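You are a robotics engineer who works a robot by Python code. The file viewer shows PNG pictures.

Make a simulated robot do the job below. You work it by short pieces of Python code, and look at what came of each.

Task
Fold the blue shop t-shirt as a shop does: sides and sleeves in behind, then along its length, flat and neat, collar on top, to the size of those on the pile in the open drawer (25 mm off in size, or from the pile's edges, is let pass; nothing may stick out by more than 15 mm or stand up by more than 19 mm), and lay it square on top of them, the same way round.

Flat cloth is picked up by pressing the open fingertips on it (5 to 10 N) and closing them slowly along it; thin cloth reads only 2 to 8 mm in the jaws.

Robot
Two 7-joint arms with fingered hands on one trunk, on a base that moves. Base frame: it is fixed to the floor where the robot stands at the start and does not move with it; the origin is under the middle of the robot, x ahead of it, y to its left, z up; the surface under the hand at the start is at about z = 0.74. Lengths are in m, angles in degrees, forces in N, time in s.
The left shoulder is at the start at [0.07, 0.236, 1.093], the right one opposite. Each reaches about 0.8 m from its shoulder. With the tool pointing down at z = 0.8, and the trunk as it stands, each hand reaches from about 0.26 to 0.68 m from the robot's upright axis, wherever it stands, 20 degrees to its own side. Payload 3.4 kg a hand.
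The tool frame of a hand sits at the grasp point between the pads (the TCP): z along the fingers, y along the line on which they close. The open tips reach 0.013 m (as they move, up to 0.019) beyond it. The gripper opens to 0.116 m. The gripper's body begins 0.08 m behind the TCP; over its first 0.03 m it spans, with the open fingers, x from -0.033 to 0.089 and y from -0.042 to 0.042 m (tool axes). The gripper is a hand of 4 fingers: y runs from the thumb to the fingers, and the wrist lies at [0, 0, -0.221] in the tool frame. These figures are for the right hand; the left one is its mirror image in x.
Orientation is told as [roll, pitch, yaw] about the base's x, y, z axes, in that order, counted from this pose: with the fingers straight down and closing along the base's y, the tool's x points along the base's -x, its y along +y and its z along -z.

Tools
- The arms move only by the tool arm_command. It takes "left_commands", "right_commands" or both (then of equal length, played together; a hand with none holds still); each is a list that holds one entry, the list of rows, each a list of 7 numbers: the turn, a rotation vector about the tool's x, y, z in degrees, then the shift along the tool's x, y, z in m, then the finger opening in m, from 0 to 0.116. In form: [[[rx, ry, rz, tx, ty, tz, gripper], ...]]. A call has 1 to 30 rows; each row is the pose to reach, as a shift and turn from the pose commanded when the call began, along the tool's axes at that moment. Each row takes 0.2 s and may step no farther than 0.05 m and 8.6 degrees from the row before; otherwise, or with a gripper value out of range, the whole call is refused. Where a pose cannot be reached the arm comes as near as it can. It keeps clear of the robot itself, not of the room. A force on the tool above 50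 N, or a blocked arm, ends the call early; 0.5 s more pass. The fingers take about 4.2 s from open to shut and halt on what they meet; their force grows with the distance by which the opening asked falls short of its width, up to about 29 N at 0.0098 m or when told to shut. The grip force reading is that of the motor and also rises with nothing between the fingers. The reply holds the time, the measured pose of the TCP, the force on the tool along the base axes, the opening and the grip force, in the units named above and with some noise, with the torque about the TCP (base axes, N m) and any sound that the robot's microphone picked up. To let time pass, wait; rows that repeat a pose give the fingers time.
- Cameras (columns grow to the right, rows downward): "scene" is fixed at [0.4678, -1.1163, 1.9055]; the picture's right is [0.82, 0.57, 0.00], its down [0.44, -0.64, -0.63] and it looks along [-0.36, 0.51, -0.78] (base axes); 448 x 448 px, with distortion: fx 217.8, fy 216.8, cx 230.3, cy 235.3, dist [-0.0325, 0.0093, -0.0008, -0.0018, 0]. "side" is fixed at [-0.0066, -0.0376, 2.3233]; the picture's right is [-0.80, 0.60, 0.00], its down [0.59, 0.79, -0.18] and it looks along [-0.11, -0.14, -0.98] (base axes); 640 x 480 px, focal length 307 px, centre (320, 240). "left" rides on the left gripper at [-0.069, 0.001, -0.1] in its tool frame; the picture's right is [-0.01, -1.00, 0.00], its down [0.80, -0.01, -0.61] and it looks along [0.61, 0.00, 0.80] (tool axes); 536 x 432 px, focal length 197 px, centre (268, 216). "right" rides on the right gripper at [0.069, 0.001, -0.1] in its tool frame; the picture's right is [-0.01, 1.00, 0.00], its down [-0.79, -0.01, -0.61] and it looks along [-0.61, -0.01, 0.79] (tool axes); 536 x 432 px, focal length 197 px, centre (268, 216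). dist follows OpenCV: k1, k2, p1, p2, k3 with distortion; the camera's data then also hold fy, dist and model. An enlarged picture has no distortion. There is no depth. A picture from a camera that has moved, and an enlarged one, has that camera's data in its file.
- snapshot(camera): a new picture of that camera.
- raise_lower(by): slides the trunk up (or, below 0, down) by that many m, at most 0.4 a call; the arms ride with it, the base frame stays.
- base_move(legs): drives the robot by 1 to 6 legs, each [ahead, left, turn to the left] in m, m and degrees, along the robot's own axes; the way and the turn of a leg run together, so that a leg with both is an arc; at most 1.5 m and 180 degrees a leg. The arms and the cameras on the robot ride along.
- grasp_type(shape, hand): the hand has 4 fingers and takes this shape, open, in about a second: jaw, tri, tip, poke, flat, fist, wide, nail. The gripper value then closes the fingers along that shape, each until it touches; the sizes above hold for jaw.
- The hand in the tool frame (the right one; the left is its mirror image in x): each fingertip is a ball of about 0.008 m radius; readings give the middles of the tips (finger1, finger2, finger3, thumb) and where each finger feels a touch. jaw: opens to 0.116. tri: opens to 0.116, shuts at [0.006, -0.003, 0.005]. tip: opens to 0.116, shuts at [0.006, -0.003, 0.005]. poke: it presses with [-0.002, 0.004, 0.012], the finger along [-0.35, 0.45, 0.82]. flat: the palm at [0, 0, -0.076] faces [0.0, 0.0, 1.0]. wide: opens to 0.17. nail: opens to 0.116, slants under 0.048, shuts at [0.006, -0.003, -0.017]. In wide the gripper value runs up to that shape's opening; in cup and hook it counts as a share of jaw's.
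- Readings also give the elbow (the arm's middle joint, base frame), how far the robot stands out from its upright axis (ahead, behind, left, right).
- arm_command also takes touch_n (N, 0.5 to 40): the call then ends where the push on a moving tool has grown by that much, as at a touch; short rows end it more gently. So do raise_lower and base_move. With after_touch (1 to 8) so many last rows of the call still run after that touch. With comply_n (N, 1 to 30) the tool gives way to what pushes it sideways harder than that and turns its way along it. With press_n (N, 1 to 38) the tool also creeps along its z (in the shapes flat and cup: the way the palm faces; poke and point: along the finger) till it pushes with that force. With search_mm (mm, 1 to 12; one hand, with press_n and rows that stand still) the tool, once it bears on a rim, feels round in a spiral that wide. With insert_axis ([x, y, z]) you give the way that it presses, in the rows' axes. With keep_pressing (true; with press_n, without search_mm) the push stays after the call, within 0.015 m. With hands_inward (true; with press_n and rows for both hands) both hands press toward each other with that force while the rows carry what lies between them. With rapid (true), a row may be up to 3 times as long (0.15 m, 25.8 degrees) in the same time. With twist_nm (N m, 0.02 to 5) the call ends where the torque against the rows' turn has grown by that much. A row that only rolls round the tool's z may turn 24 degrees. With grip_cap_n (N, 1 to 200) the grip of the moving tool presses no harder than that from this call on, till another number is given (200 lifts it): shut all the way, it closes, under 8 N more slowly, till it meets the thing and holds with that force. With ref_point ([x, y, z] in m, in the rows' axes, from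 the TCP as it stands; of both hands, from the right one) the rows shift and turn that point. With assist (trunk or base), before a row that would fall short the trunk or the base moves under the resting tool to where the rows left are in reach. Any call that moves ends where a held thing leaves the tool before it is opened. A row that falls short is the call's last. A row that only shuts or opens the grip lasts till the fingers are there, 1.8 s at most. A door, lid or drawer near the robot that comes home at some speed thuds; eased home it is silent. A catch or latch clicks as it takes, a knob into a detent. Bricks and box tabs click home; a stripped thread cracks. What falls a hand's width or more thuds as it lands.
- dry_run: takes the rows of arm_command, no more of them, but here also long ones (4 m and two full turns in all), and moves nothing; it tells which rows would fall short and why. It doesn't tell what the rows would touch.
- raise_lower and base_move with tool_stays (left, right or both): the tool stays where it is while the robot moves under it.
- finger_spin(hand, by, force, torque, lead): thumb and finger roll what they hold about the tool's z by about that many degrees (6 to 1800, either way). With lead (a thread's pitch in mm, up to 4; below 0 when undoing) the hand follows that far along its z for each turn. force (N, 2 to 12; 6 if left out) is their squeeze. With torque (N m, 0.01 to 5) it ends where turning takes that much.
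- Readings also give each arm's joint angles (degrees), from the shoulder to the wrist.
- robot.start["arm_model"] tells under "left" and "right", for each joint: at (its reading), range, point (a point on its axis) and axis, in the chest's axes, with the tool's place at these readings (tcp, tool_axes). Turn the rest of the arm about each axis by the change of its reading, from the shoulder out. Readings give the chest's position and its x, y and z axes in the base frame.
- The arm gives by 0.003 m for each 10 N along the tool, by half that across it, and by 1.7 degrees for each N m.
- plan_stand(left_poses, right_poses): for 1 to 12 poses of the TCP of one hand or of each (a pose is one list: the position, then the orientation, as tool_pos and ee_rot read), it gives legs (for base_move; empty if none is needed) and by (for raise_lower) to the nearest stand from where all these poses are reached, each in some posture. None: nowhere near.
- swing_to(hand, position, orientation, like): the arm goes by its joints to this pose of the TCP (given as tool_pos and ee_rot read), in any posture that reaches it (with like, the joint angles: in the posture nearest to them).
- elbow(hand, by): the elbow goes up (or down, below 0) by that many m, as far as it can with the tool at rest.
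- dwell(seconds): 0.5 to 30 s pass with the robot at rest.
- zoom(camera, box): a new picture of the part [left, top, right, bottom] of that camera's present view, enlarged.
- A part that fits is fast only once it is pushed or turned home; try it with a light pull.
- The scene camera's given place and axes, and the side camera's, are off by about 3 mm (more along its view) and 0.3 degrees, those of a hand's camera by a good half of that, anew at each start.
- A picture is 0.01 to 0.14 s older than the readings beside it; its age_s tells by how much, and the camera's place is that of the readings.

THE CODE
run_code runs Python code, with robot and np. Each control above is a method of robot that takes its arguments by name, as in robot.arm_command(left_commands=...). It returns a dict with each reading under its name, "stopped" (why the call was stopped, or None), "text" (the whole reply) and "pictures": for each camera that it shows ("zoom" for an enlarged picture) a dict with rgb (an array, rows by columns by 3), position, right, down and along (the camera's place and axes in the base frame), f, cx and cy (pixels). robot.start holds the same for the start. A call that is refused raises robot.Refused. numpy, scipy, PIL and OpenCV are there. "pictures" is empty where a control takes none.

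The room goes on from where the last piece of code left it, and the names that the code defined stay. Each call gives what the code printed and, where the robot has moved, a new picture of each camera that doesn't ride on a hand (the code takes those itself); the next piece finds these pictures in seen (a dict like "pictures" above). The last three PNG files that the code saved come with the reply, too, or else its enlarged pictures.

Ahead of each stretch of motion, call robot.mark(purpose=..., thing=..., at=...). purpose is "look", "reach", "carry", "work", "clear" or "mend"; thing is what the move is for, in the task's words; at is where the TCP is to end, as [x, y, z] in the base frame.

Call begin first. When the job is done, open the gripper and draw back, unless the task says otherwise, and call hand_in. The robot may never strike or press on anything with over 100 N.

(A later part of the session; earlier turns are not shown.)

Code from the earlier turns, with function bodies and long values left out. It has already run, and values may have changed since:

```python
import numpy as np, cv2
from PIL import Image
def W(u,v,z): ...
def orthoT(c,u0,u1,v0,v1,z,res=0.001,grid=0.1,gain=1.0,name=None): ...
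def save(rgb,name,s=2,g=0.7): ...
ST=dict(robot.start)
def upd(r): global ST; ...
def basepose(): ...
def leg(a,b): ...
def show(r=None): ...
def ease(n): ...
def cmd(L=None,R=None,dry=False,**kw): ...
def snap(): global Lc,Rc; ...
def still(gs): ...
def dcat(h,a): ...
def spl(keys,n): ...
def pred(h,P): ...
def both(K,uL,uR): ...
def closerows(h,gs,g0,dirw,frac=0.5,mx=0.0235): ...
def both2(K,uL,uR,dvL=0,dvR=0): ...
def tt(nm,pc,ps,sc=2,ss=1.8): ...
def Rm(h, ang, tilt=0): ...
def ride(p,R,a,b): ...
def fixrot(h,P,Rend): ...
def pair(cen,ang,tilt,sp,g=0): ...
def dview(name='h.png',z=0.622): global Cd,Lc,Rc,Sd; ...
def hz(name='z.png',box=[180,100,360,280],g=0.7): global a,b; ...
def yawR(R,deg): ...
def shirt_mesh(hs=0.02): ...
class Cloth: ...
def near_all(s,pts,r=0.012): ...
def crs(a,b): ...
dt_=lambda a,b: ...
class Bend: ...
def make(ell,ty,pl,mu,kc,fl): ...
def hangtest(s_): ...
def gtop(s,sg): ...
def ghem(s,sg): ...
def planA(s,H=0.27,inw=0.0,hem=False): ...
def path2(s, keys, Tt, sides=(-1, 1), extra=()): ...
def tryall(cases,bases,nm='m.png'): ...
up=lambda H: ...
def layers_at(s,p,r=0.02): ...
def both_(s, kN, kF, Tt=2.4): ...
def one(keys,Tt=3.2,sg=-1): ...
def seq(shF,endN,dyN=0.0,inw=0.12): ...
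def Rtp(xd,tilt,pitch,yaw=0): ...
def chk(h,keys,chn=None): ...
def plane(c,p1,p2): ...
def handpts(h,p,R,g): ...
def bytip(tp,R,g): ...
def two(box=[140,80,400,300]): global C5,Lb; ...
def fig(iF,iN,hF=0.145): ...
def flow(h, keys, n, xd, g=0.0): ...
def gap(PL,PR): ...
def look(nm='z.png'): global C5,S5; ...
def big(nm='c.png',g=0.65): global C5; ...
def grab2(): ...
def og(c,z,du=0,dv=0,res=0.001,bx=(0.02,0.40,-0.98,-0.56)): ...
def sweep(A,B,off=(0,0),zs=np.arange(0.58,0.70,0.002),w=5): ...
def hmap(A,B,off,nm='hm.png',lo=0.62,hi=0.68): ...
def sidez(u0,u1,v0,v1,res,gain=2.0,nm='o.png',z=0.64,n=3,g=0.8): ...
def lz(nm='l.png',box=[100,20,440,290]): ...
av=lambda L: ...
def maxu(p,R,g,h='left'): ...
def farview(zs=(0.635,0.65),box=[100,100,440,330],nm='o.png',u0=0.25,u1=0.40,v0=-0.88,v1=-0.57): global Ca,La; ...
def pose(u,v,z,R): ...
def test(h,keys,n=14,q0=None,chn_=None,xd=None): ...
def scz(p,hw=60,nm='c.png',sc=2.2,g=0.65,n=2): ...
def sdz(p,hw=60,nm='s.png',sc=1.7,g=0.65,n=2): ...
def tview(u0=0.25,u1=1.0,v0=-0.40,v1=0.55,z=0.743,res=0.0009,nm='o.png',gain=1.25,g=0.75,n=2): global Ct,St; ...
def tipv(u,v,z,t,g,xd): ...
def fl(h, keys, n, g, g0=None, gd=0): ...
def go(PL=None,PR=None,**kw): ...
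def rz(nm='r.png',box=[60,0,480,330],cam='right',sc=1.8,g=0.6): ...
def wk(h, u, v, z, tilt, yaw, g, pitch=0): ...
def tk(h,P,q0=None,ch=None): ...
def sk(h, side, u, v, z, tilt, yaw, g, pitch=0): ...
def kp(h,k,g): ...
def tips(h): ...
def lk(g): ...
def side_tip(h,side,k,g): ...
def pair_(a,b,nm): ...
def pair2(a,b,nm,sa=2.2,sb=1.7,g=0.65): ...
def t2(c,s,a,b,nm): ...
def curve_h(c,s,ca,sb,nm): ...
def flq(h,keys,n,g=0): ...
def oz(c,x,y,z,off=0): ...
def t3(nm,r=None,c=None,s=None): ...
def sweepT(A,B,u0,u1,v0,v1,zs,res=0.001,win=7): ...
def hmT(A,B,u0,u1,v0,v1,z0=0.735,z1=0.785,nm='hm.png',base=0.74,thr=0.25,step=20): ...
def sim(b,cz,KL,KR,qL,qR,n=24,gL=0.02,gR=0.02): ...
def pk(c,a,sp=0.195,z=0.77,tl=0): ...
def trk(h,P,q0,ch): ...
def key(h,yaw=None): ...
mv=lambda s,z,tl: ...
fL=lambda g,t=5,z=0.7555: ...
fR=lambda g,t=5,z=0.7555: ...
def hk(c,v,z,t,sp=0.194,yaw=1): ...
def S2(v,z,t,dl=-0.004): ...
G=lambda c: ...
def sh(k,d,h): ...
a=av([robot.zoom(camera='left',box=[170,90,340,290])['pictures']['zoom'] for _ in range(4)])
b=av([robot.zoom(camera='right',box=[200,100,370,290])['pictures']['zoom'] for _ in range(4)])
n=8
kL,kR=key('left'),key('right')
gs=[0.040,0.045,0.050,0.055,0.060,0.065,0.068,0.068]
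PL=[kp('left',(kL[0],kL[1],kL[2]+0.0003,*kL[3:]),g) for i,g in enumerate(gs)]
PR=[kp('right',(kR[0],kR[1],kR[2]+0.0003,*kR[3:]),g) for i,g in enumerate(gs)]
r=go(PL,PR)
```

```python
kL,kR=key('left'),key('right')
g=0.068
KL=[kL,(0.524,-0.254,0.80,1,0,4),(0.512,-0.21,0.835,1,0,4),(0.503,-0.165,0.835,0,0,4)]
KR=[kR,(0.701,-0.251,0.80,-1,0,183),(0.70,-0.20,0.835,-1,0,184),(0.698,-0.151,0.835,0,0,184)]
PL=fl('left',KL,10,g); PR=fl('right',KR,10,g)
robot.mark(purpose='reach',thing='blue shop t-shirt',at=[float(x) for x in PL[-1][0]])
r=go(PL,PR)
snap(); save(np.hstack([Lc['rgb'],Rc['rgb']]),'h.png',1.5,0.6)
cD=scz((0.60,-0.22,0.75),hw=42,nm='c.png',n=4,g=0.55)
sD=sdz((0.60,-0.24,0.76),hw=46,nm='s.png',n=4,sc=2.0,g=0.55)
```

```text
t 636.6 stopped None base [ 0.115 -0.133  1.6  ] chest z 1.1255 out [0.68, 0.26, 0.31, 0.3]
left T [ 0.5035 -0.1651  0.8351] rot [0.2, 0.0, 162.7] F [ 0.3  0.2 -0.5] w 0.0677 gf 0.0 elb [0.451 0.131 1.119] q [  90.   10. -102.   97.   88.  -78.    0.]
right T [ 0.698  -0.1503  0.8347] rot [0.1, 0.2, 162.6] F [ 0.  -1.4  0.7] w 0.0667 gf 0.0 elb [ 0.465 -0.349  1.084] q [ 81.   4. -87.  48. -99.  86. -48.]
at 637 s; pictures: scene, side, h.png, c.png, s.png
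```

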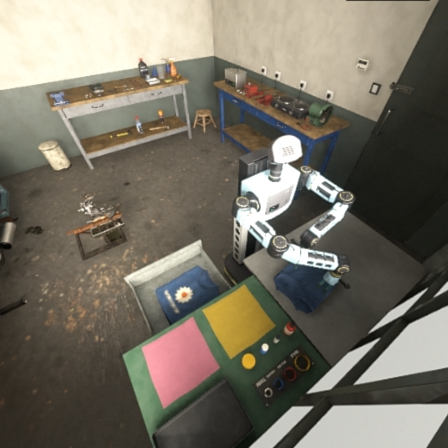

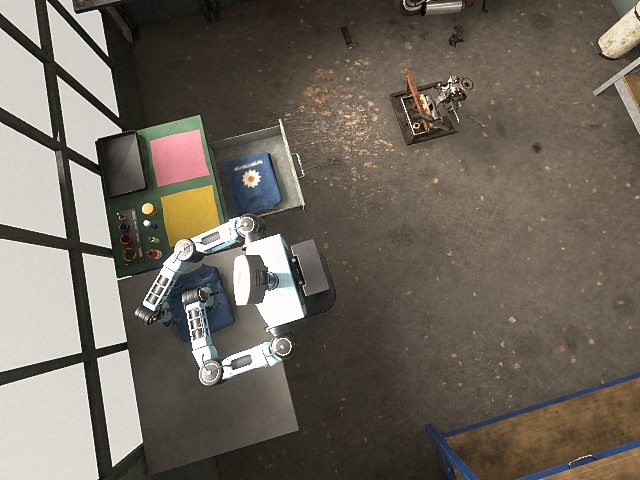

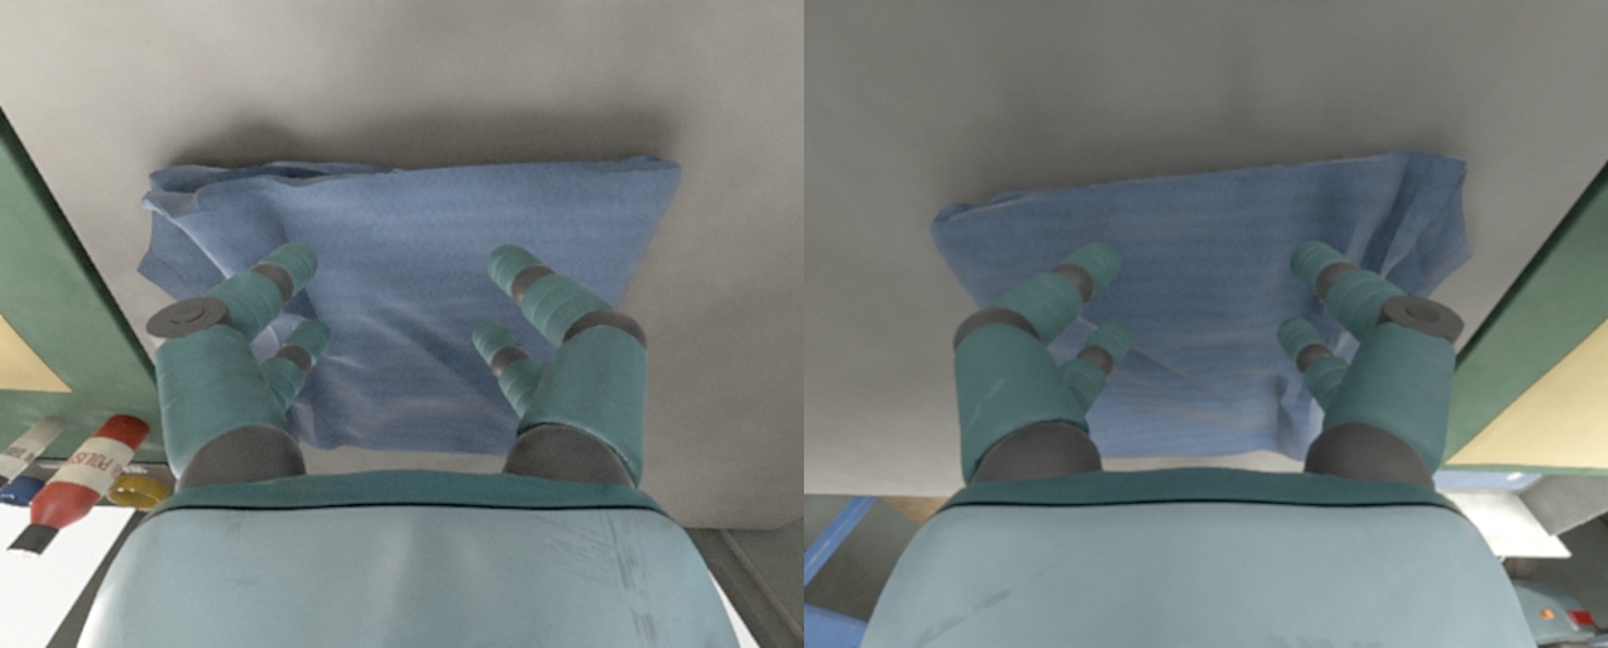

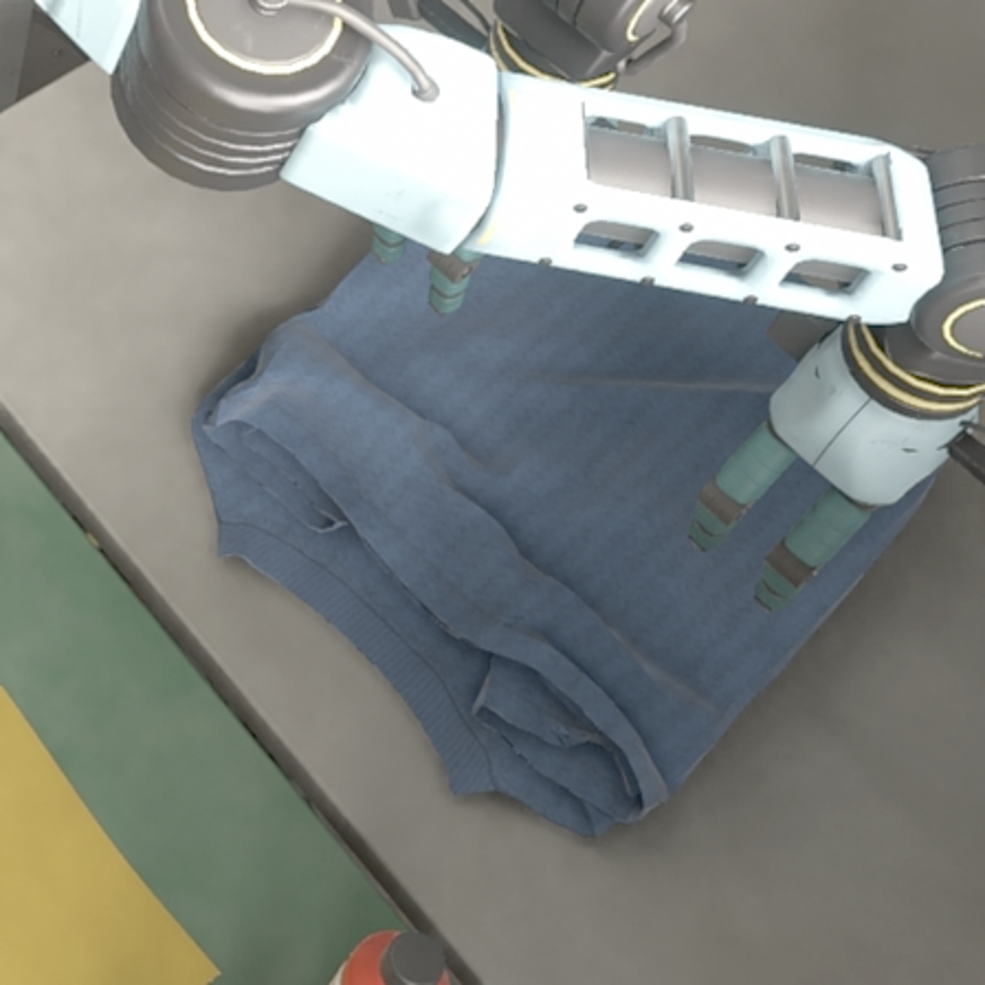

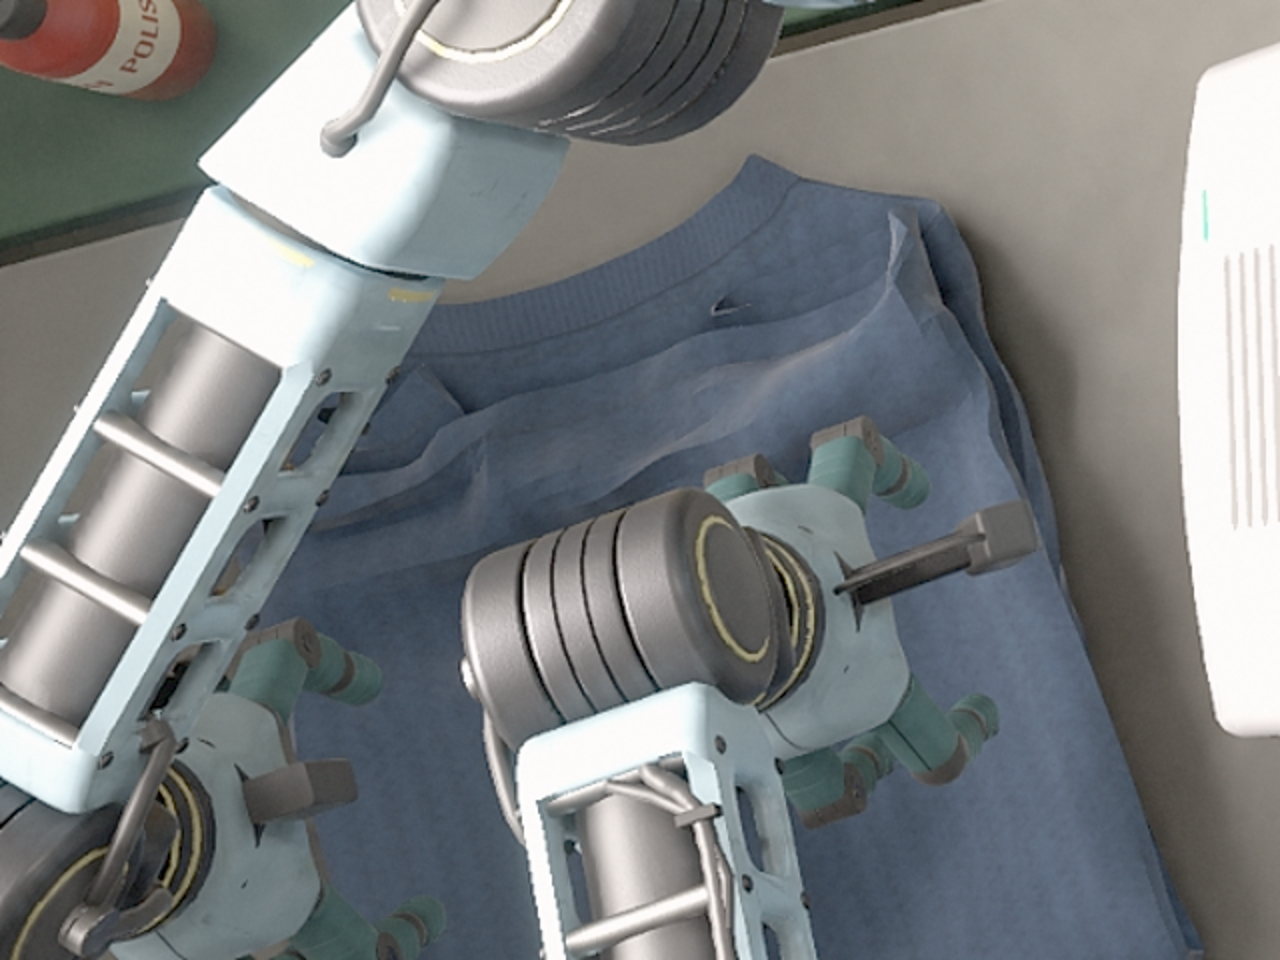

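```python
H,q=hmT(sD,cD,0.44,0.77,-0.36,-0.16,z0=0.73,z1=0.80,base=0.74,thr=0.12,step=16)
a=av([robot.zoom(camera='left',box=[80,90,230,240])['pictures']['zoom'] for _ in range(4)]); b=av([robot.zoom(camera='right',box=[310,90,460,240])['pictures']['zoom'] for _ in range(4)])
save(np.hstack([a['rgb'],b['rgb']]).astype(np.uint8),'z.png',1.5,0.55)
G=lambda c:dict(c,rgb=(255*(c['rgb']/255)**0.6).astype(np.uint8))
ims=[orthoT(G(c),0.42,0.78,-0.38,0.04,0.75,res=0.0007,grid=0.05,gain=1.2) for c in (Lc,Rc)]
Image.fromarray(np.hstack(ims)).save('o.png')
```

```text
at 637 s; pictures: hm.png, z.png, o.png
```

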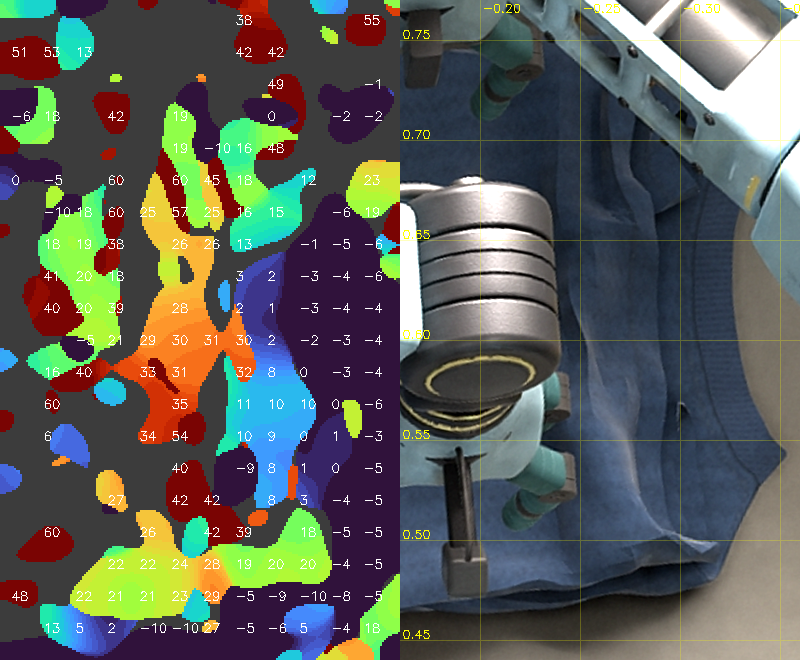

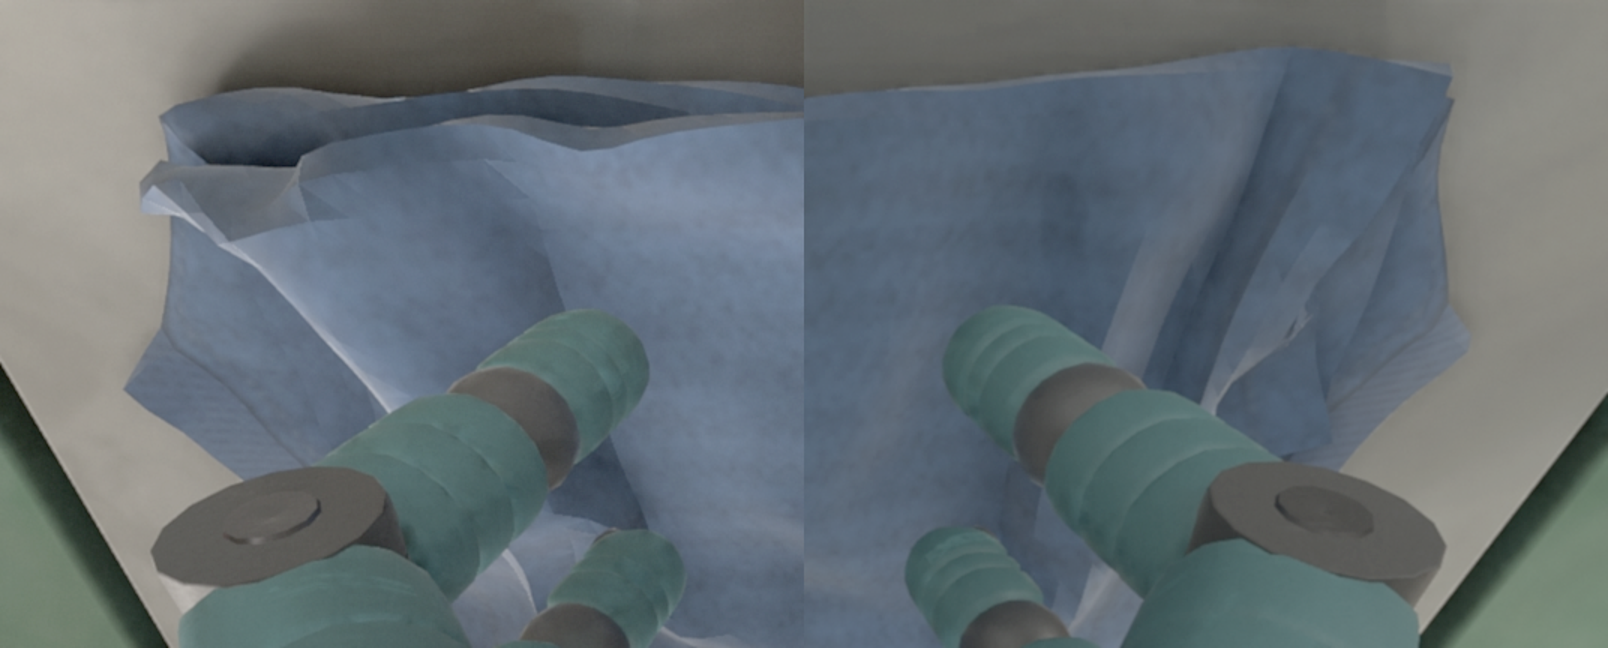

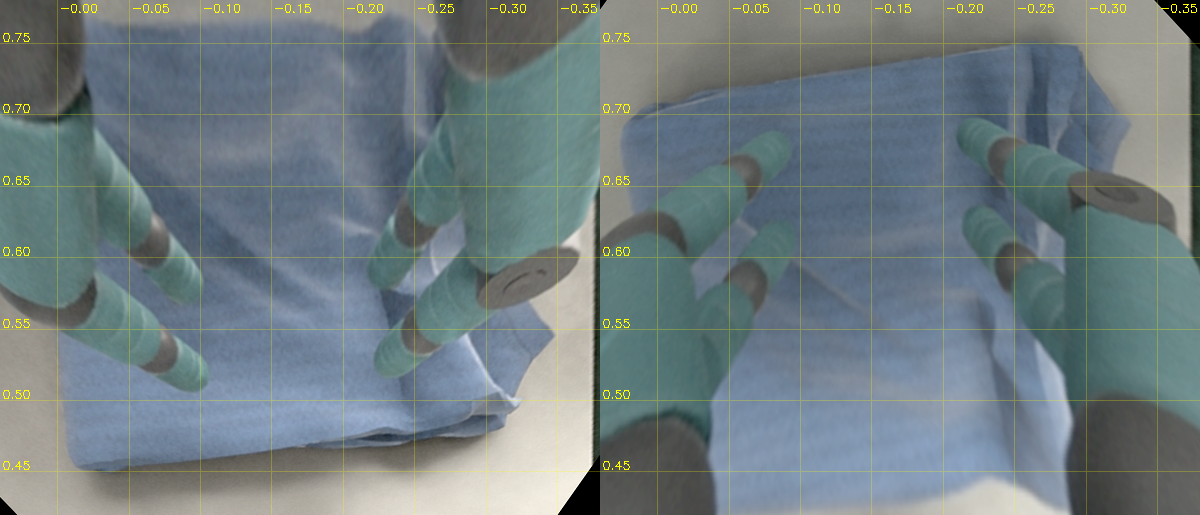

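```python
g=0.10
c0=np.array([0.60,-0.16]); a0=5.5
def rotpath(c0,c1,a0,a1,n,z=0.765,cm=None):
    PL=[];PR=[]
    for s in ease(n):
        c=c0+(c1-c0)*s if cm is None else (1-s)**2*c0+2*s*(1-s)*cm+s*s*c1
        l,r_=pk(c,a0+(a1-a0)*s,z=z); PL.append(kp('left',l,g)); PR.append(kp('right',r_,g))
    return PL,PR
for c1 in ([0.52,-0.125],[0.47,-0.125],[0.42,-0.125]):
    PL,PR=rotpath(c0,np.array(c1),a0,-90,26)
    print(c1,cmd(PL,PR,dry=True)['text'][:200].split('\n')[0],min(gap(PL,PR)))
```

```text
[0.52, -0.125] every row is in reach 0.085
[0.47, -0.125] every row is in reach 0.085
[0.42, -0.125] every row is in reach 0.085
at 637 s; pictures: scene, side
```

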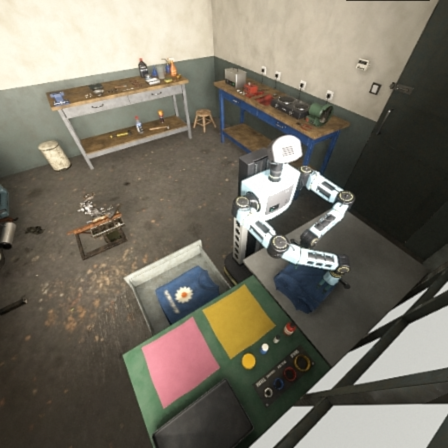

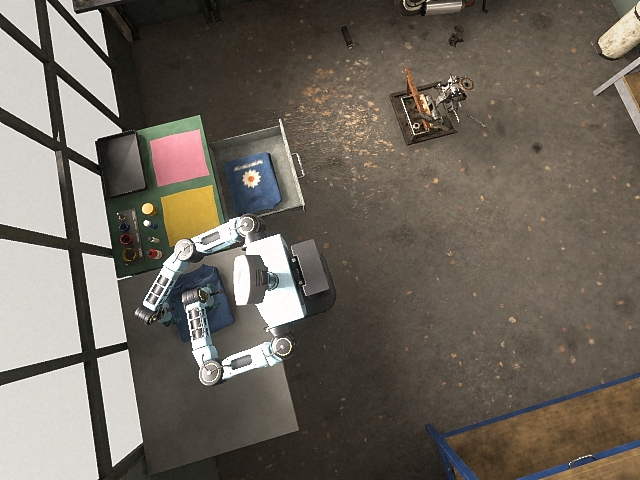

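```python
for c1 in ([0.52,-0.125],[0.47,-0.125]):
    PL,PR=rotpath(c0,np.array(c1),a0,-90,26); tk('left',PL); tk('right',PR)
kL,kR=key('left'),key('right')
l,r_=pk(c0,a0,z=0.772)
PL=fl('left',[kL,l],8,g,0.068); PR=fl('right',[kR,r_],8,g,0.068)
robot.mark(purpose='reach',thing='blue shop t-shirt',at=[float(x) for x in PL[-1][0]])
r=go(PL,PR)
if r['stopped'] is None:
    r=upd(robot.arm_command(left_commands=still([g]*8),right_commands=still([g]*8),press_n=5)); show()
print(ST['left_fingertips'],ST['right_fingertips'])
snap(); save(np.hstack([Lc['rgb'],Rc['rgb']]),'h.png',1.5,0.6)
```

```text
left err 0.0 0.0 q [91.0, 31.0, -117.0, 107.0, 83.0, -65.0, -105.0] margin 30 1 elbow [0.42, 0.23, 1.12] zmin 1.08
right err 0.0 0.0 q [65.0, 38.0, -87.0, 109.0, -113.0, 84.0, 74.0] margin 23 1 elbow [0.41, -0.5, 1.03] zmin 1.03
left err 0.0 0.0 q [94.0, 32.0, -120.0, 118.0, 79.0, -64.0, -95.0] margin 26 3 elbow [0.42, 0.24, 1.13] zmin 1.08
right err 0.0 0.0 q [62.0, 41.0, -88.0, 119.0, -117.0, 86.0, 81.0] margin 24 1 elbow [0.4, -0.52, 1.02] zmin 1.02
t 639.8 stopped None base [ 0.115 -0.133  1.6  ] chest z 1.1224 out [0.68, 0.26, 0.3, 0.29]
left T [ 0.5027 -0.1692  0.7716] rot [0.0, -0.3, 164.2] F [-0.   0.6  0. ] w 0.0865 gf 0.5 elb [0.45  0.117 1.089] q [  85.    6. -107.   92.   84.  -72.    1.]
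right T [ 0.6977 -0.1501  0.7719] rot [0.0, -0.2, 164.5] F [ 0.  -2.2  1.5] w 0.0997 gf 0.1 elb [ 0.458 -0.331  1.055] q [  76.    0.  -89.   40. -100.   80.  -53.]
t 641.8 stopped None base [ 0.115 -0.133  1.6  ] chest z 1.1224 out [0.68, 0.26, 0.3, 0.29]
left T [ 0.5024 -0.1693  0.7655] rot [0.1, -0.3, 164.2] F [0.3 0.9 2.2] w 0.0858 gf 0.4 elb [0.45  0.115 1.085] q [  84.    6. -108.   92.   83.  -72.    1.]
right T [ 0.697  -0.1497  0.7676] rot [0.0, -0.2, 164.5] F [ 0.1 -0.4  1.5] w 0.0997 gf 0.1 elb [ 0.457 -0.33   1.053] q [  75.   -0.  -89.   40. -100.   79.  -53.]
[[-0.0183, 0.0487, 0.0051], [0.0187, 0.0483, 0.0049], [0.0186, -0.0489, 0.0056], [-0.0188, -0.0515, 0.005]] [[0.0189, 0.0578, 0.0056], [-0.0191, 0.0583, 0.0057], [-0.0192, -0.0576, 0.0041], [0.0197, -0.0588, 0.0038]]
at 642 s; pictures: scene, side, h.png
```

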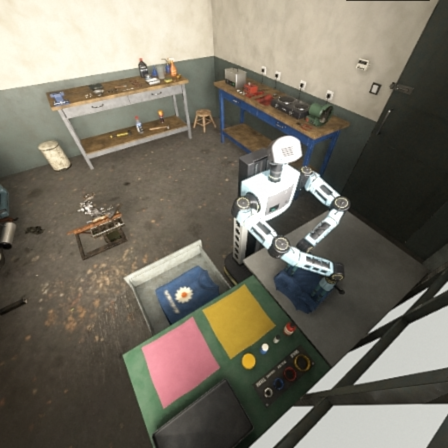

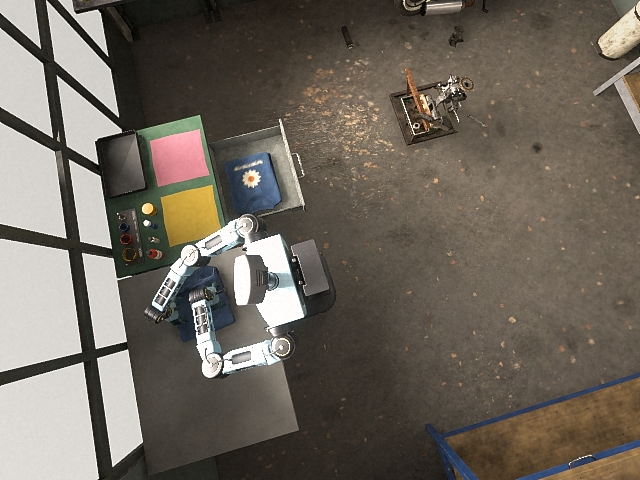

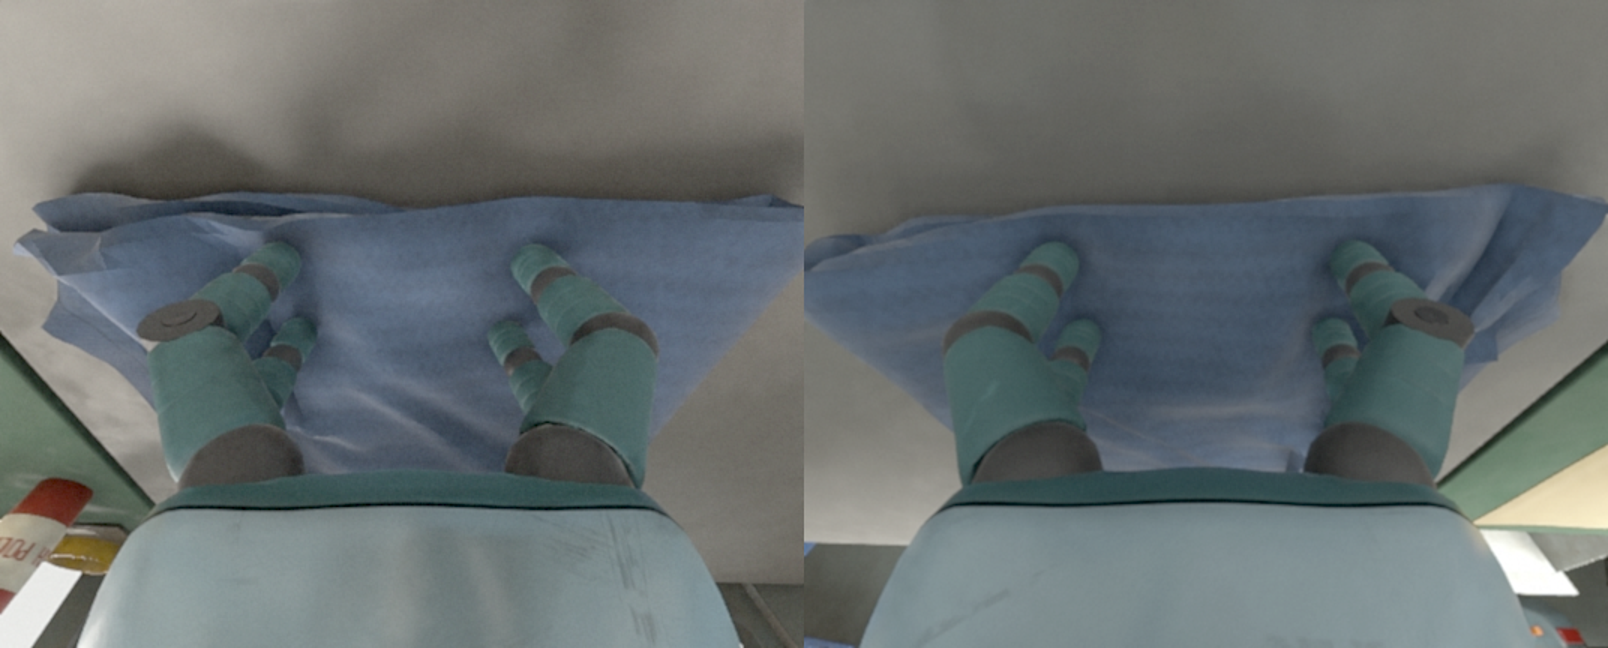

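```python
kL,kR=key('left'),key('right')
c1=np.array([0.49,-0.125])
def rotseg(s0,s1,n,zL,zR,pre=0):
    PL=[];PR=[]
    for s in [s0]*pre+list(s0+(s1-s0)*ease(n)):
        l,r_=pk(c0+(c1-c0)*s,a0+(-90-a0)*s); PL.append(kp('left',(l[0],l[1],zL,*l[3:]),0.10)); PR.append(kp('right',(r_[0],r_[1],zR,*r_[3:]),0.10))
    return PL,PR
PL,PR=rotseg(0,0.35,11,kL[2]-0.0015,kR[2]-0.003,pre=3)
robot.mark(purpose='work',thing='blue shop t-shirt',at=[float(x) for x in PL[-1][0]])
r=go(PL,PR,press_n=5)
snap(); save(np.hstack([Lc['rgb'],Rc['rgb']]),'h.png',1.5,0.6)
tview(0.30,0.85,-0.40,0.12,z=0.75,res=0.0008)
```

```text
t 645.6 stopped None base [ 0.115 -0.133  1.6  ] chest z 1.1225 out [0.62, 0.26, 0.36, 0.36]
left T [ 0.4757 -0.1033  0.7636] rot [-0.3, 0.1, 130.8] F [ 0.9 -1.3  5.1] w 0.0855 gf 0.7 elb [0.441 0.178 1.098] q [  87.   19. -112.  108.   79.  -70.  -28.]
right T [ 0.6475 -0.1946  0.7615] rot [-0.3, 0.3, 130.8] F [0.7 0.1 4.5] w 0.1003 gf 0.1 elb [ 0.451 -0.423  1.044] q [  73.   19.  -90.   72. -104.   80.   -7.]
at 646 s; pictures: scene, side, h.png, o.png
```

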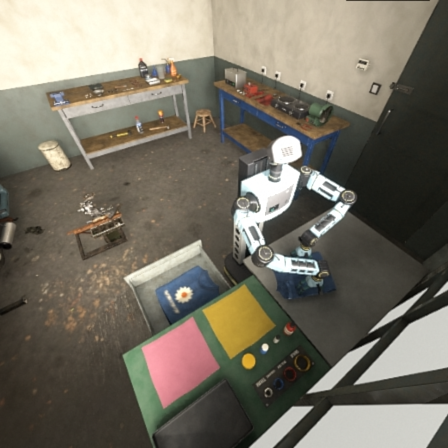

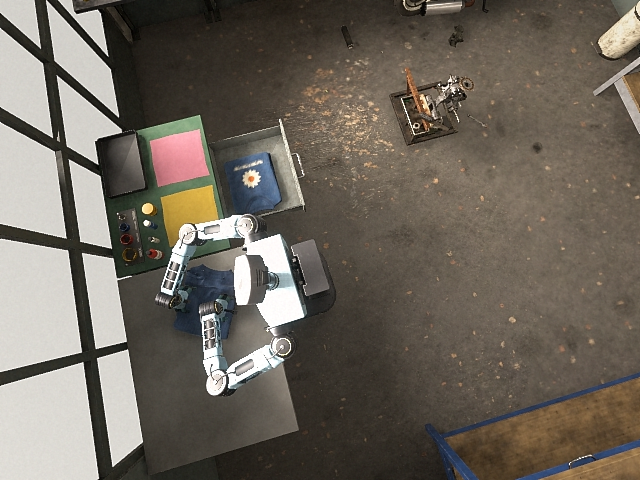

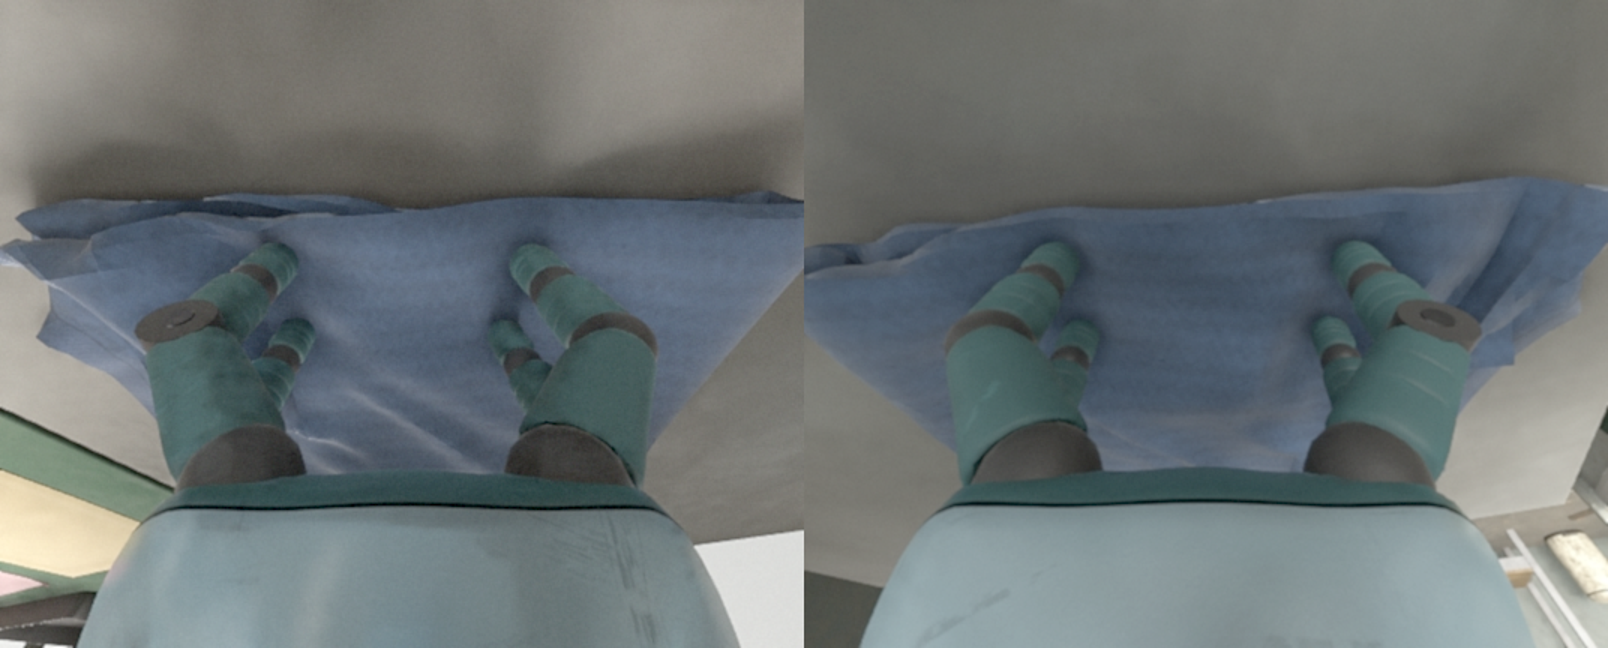

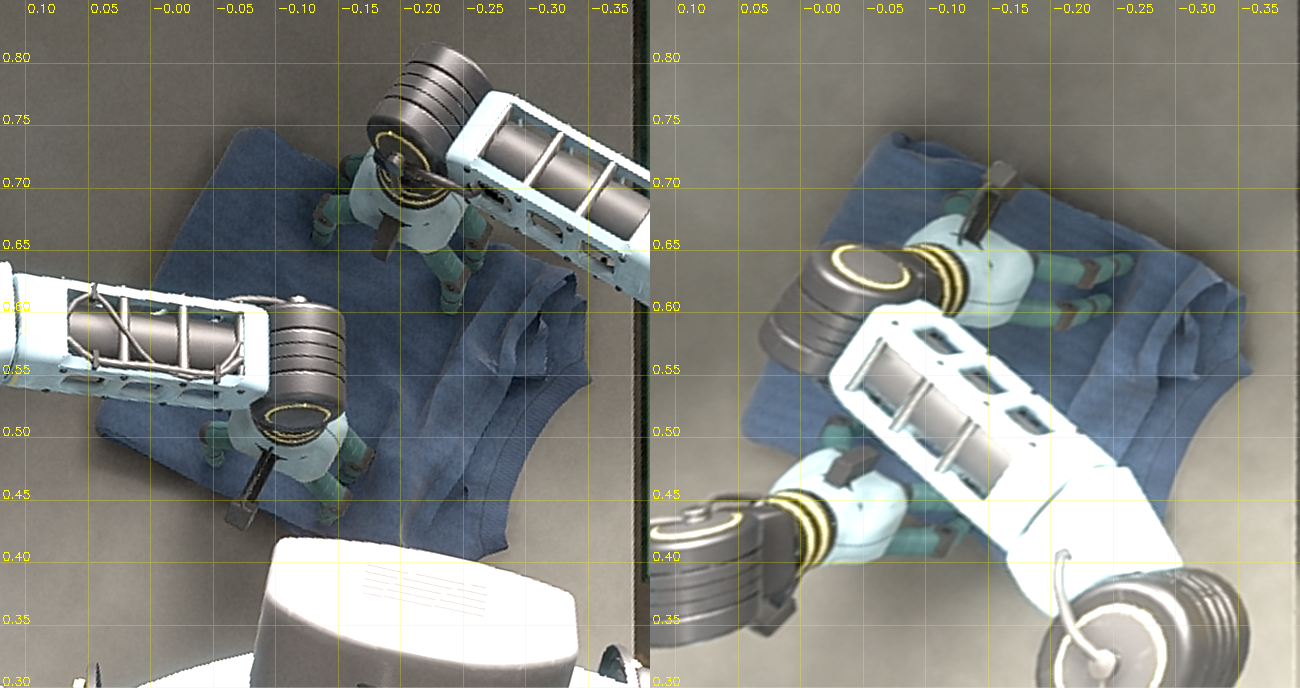

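```python
kL,kR=key('left'),key('right')
PL,PR=rotseg(0.35,1.0,17,kL[2]-0.001,kR[2]-0.001)
robot.mark(purpose='work',thing='blue shop t-shirt',at=[float(x) for x in PL[-1][0]])
r=go(PL,PR,press_n=5)
snap(); save(np.hstack([Lc['rgb'],Rc['rgb']]),'h.png',1.5,0.6)
tview(0.22,0.75,-0.38,0.12,z=0.75,res=0.0008)
```

```text
t 650.2 stopped None base [ 0.115 -0.133  1.6  ] chest z 1.1225 out [0.45, 0.26, 0.43, 0.45]
left T [ 0.4898 -0.0271  0.7636] rot [0.1, 0.2, 69.2] F [-0.7 -0.5  4.9] w 0.0855 gf 0.7 elb [0.416 0.24  1.115] q [  91.   33. -117.  114.   80.  -65.  -99.]
right T [ 0.49   -0.2223  0.7613] rot [0.2, -0.1, 68.7] F [ 2.8 -1.3  4.6] w 0.0911 gf 0.2 elb [ 0.404 -0.512  1.02 ] q [  63.   39.  -88.  115. -115.   85.   79.]
at 651 s; pictures: scene, side, h.png, o.png
```

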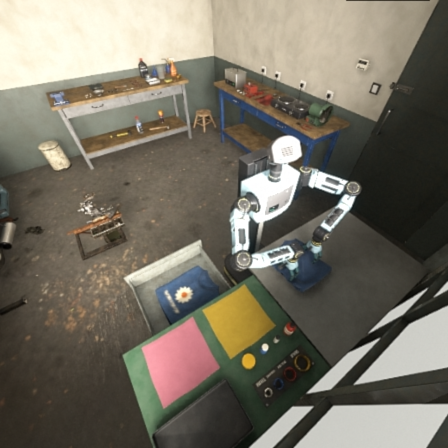

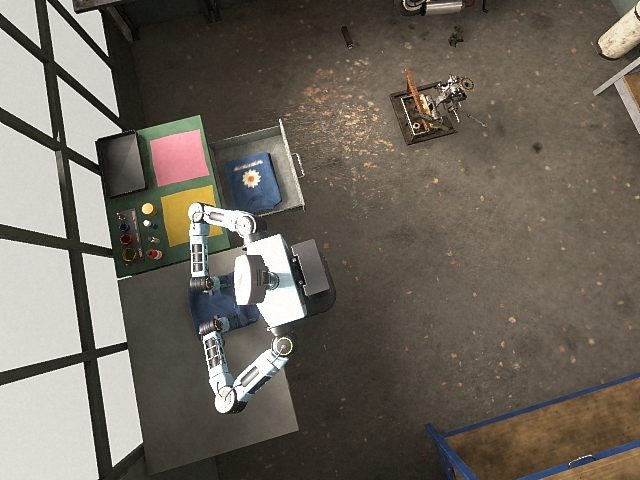

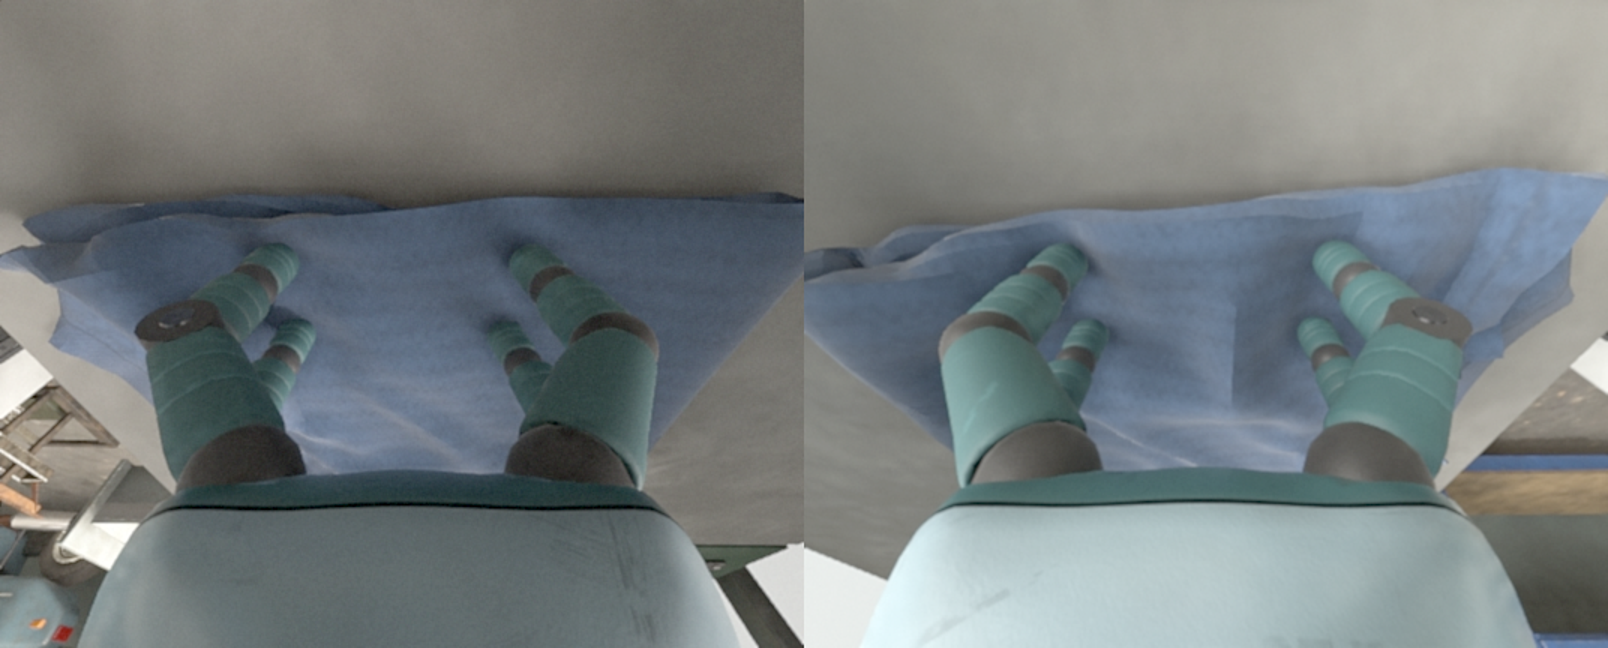

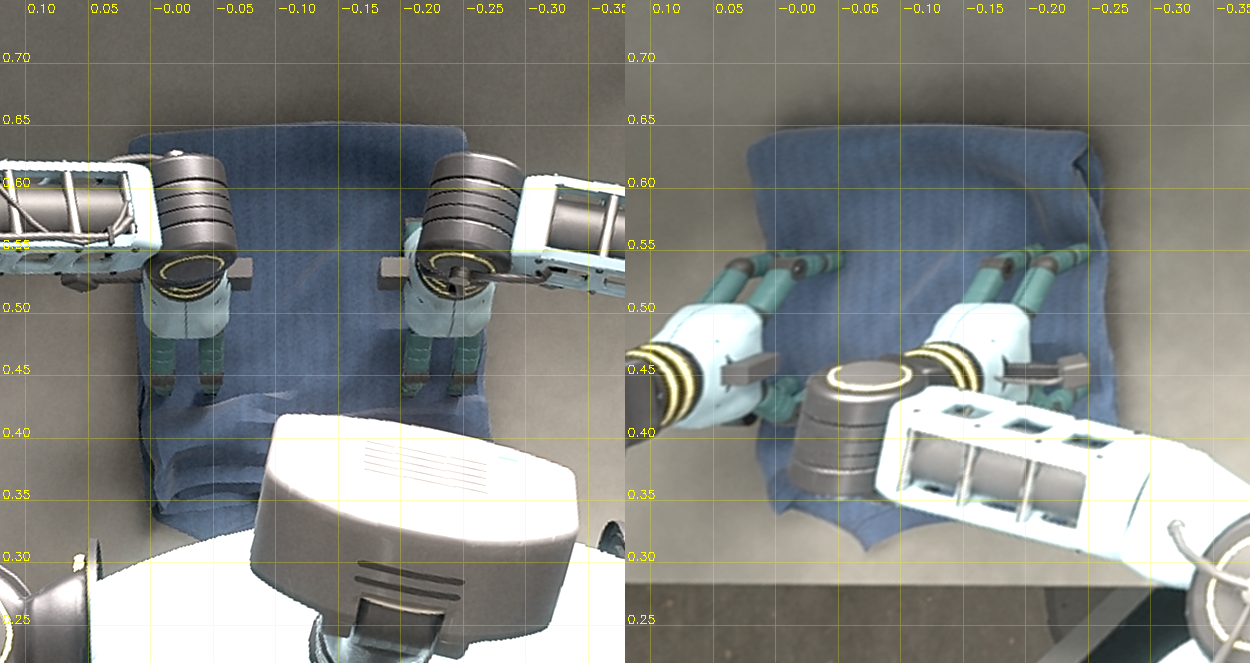

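```python
show()
snap()
G=lambda c,g_=0.6:dict(c,rgb=(255*(np.asarray(c['rgb'])/255)**g_).astype(np.uint8))
ims=[orthoT(G(c),0.24,0.70,-0.32,0.06,0.748,res=0.0006,grid=0.05,gain=1.15) for c in (Lc,Rc)]
Image.fromarray(np.hstack(ims)).save('o.png')
cD=scz((0.50,-0.13,0.75),hw=48,nm='c.png',n=3,g=0.55)
```

```text
t 650.2 stopped None base [ 0.115 -0.133  1.6  ] chest z 1.1225 out [0.45, 0.26, 0.43, 0.45]
left T [ 0.4898 -0.0271  0.7636] rot [0.1, 0.2, 69.2] F [-0.7 -0.5  4.9] w 0.0855 gf 0.7 elb [0.416 0.24  1.115] q [  91.   33. -117.  114.   80.  -65.  -99.]
right T [ 0.49   -0.2223  0.7613] rot [0.2, -0.1, 68.7] F [ 2.8 -1.3  4.6] w 0.0911 gf 0.2 elb [ 0.404 -0.512  1.02 ] q [  63.   39.  -88.  115. -115.   85.   79.]
at 655 s; pictures: o.png, c.png
```

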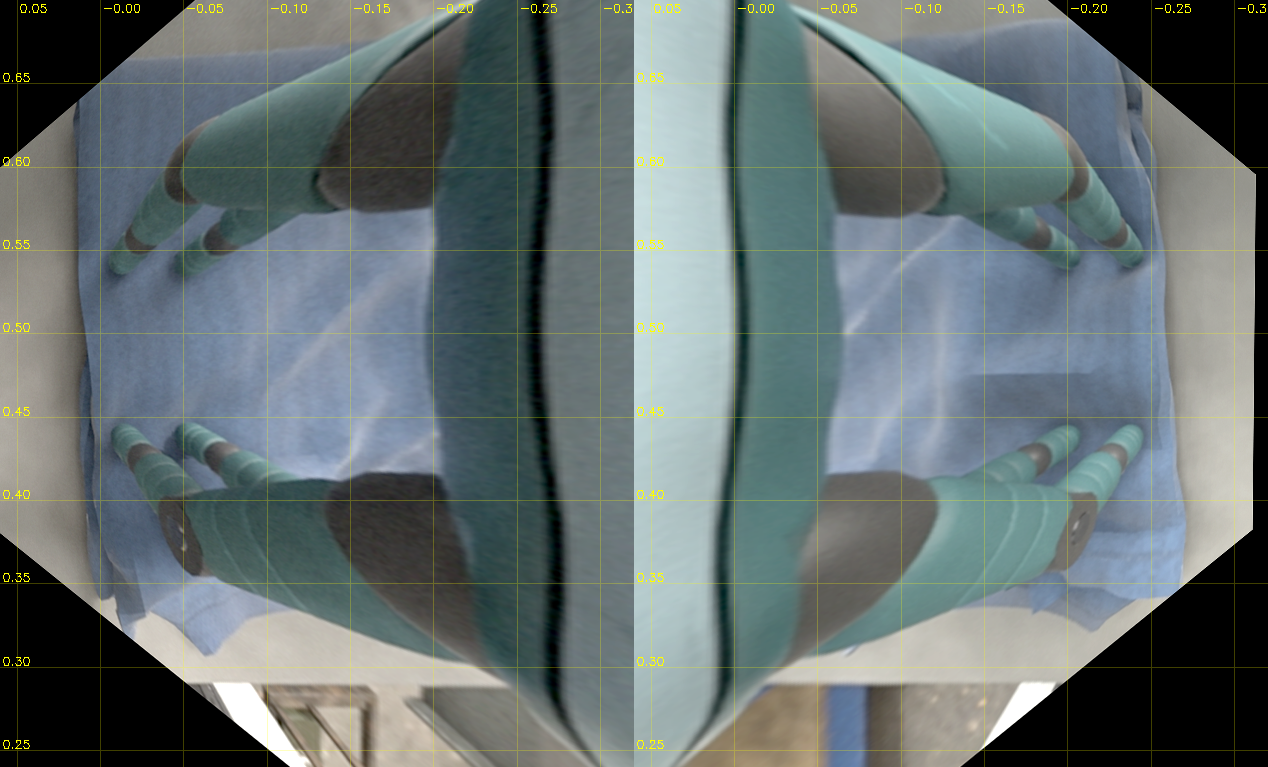

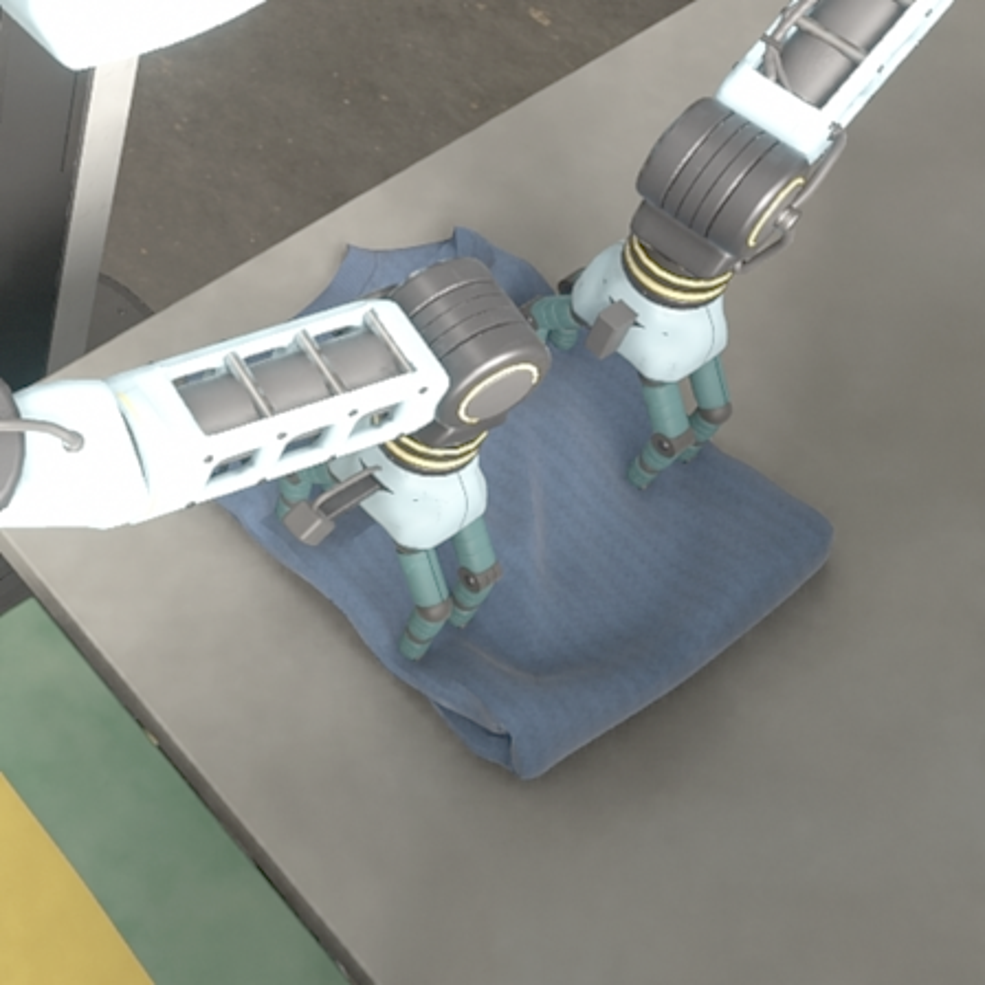

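```python
b=basepose(); lg=leg(b,(b[0]-0.112,b[1],b[2]))
print(lg)
kL=key('left')
robot.mark(purpose='work',thing='blue shop t-shirt',at=[float(x) for x in W(kL[0]-0.112,kL[1],kL[2])])
r=upd(robot.base_move(legs=[lg])); show()
snap(); save(np.hstack([Lc['rgb'],Rc['rgb']]),'h.png',1.5,0.6)
cD=scz((0.36,-0.13,0.75),hw=48,nm='c.png',n=3,g=0.55)
```

```text
[-0.11195633288451969, 0.0031272235370397175, 0.0]
t 657.3 stopped None base [ 0.007 -0.138  2.   ] chest z 1.1224 out [0.45, 0.26, 0.43, 0.45]
left T [ 0.3787 -0.0263  0.7634] rot [0.0, 0.0, 68.9] F [0.3 0.1 4.7] w 0.0851 gf 0.5 elb [0.305 0.24  1.116] q [  92.   33. -117.  114.   80.  -66.  -99.]
right T [ 0.3794 -0.2209  0.7612] rot [0.1, 0.1, 68.8] F [ 0.3 -0.3  4. ] w 0.0891 gf 0.6 elb [ 0.295 -0.512  1.02 ] q [  63.   39.  -88.  115. -115.   86.   79.]
at 658 s; pictures: scene, side, h.png, c.png
```

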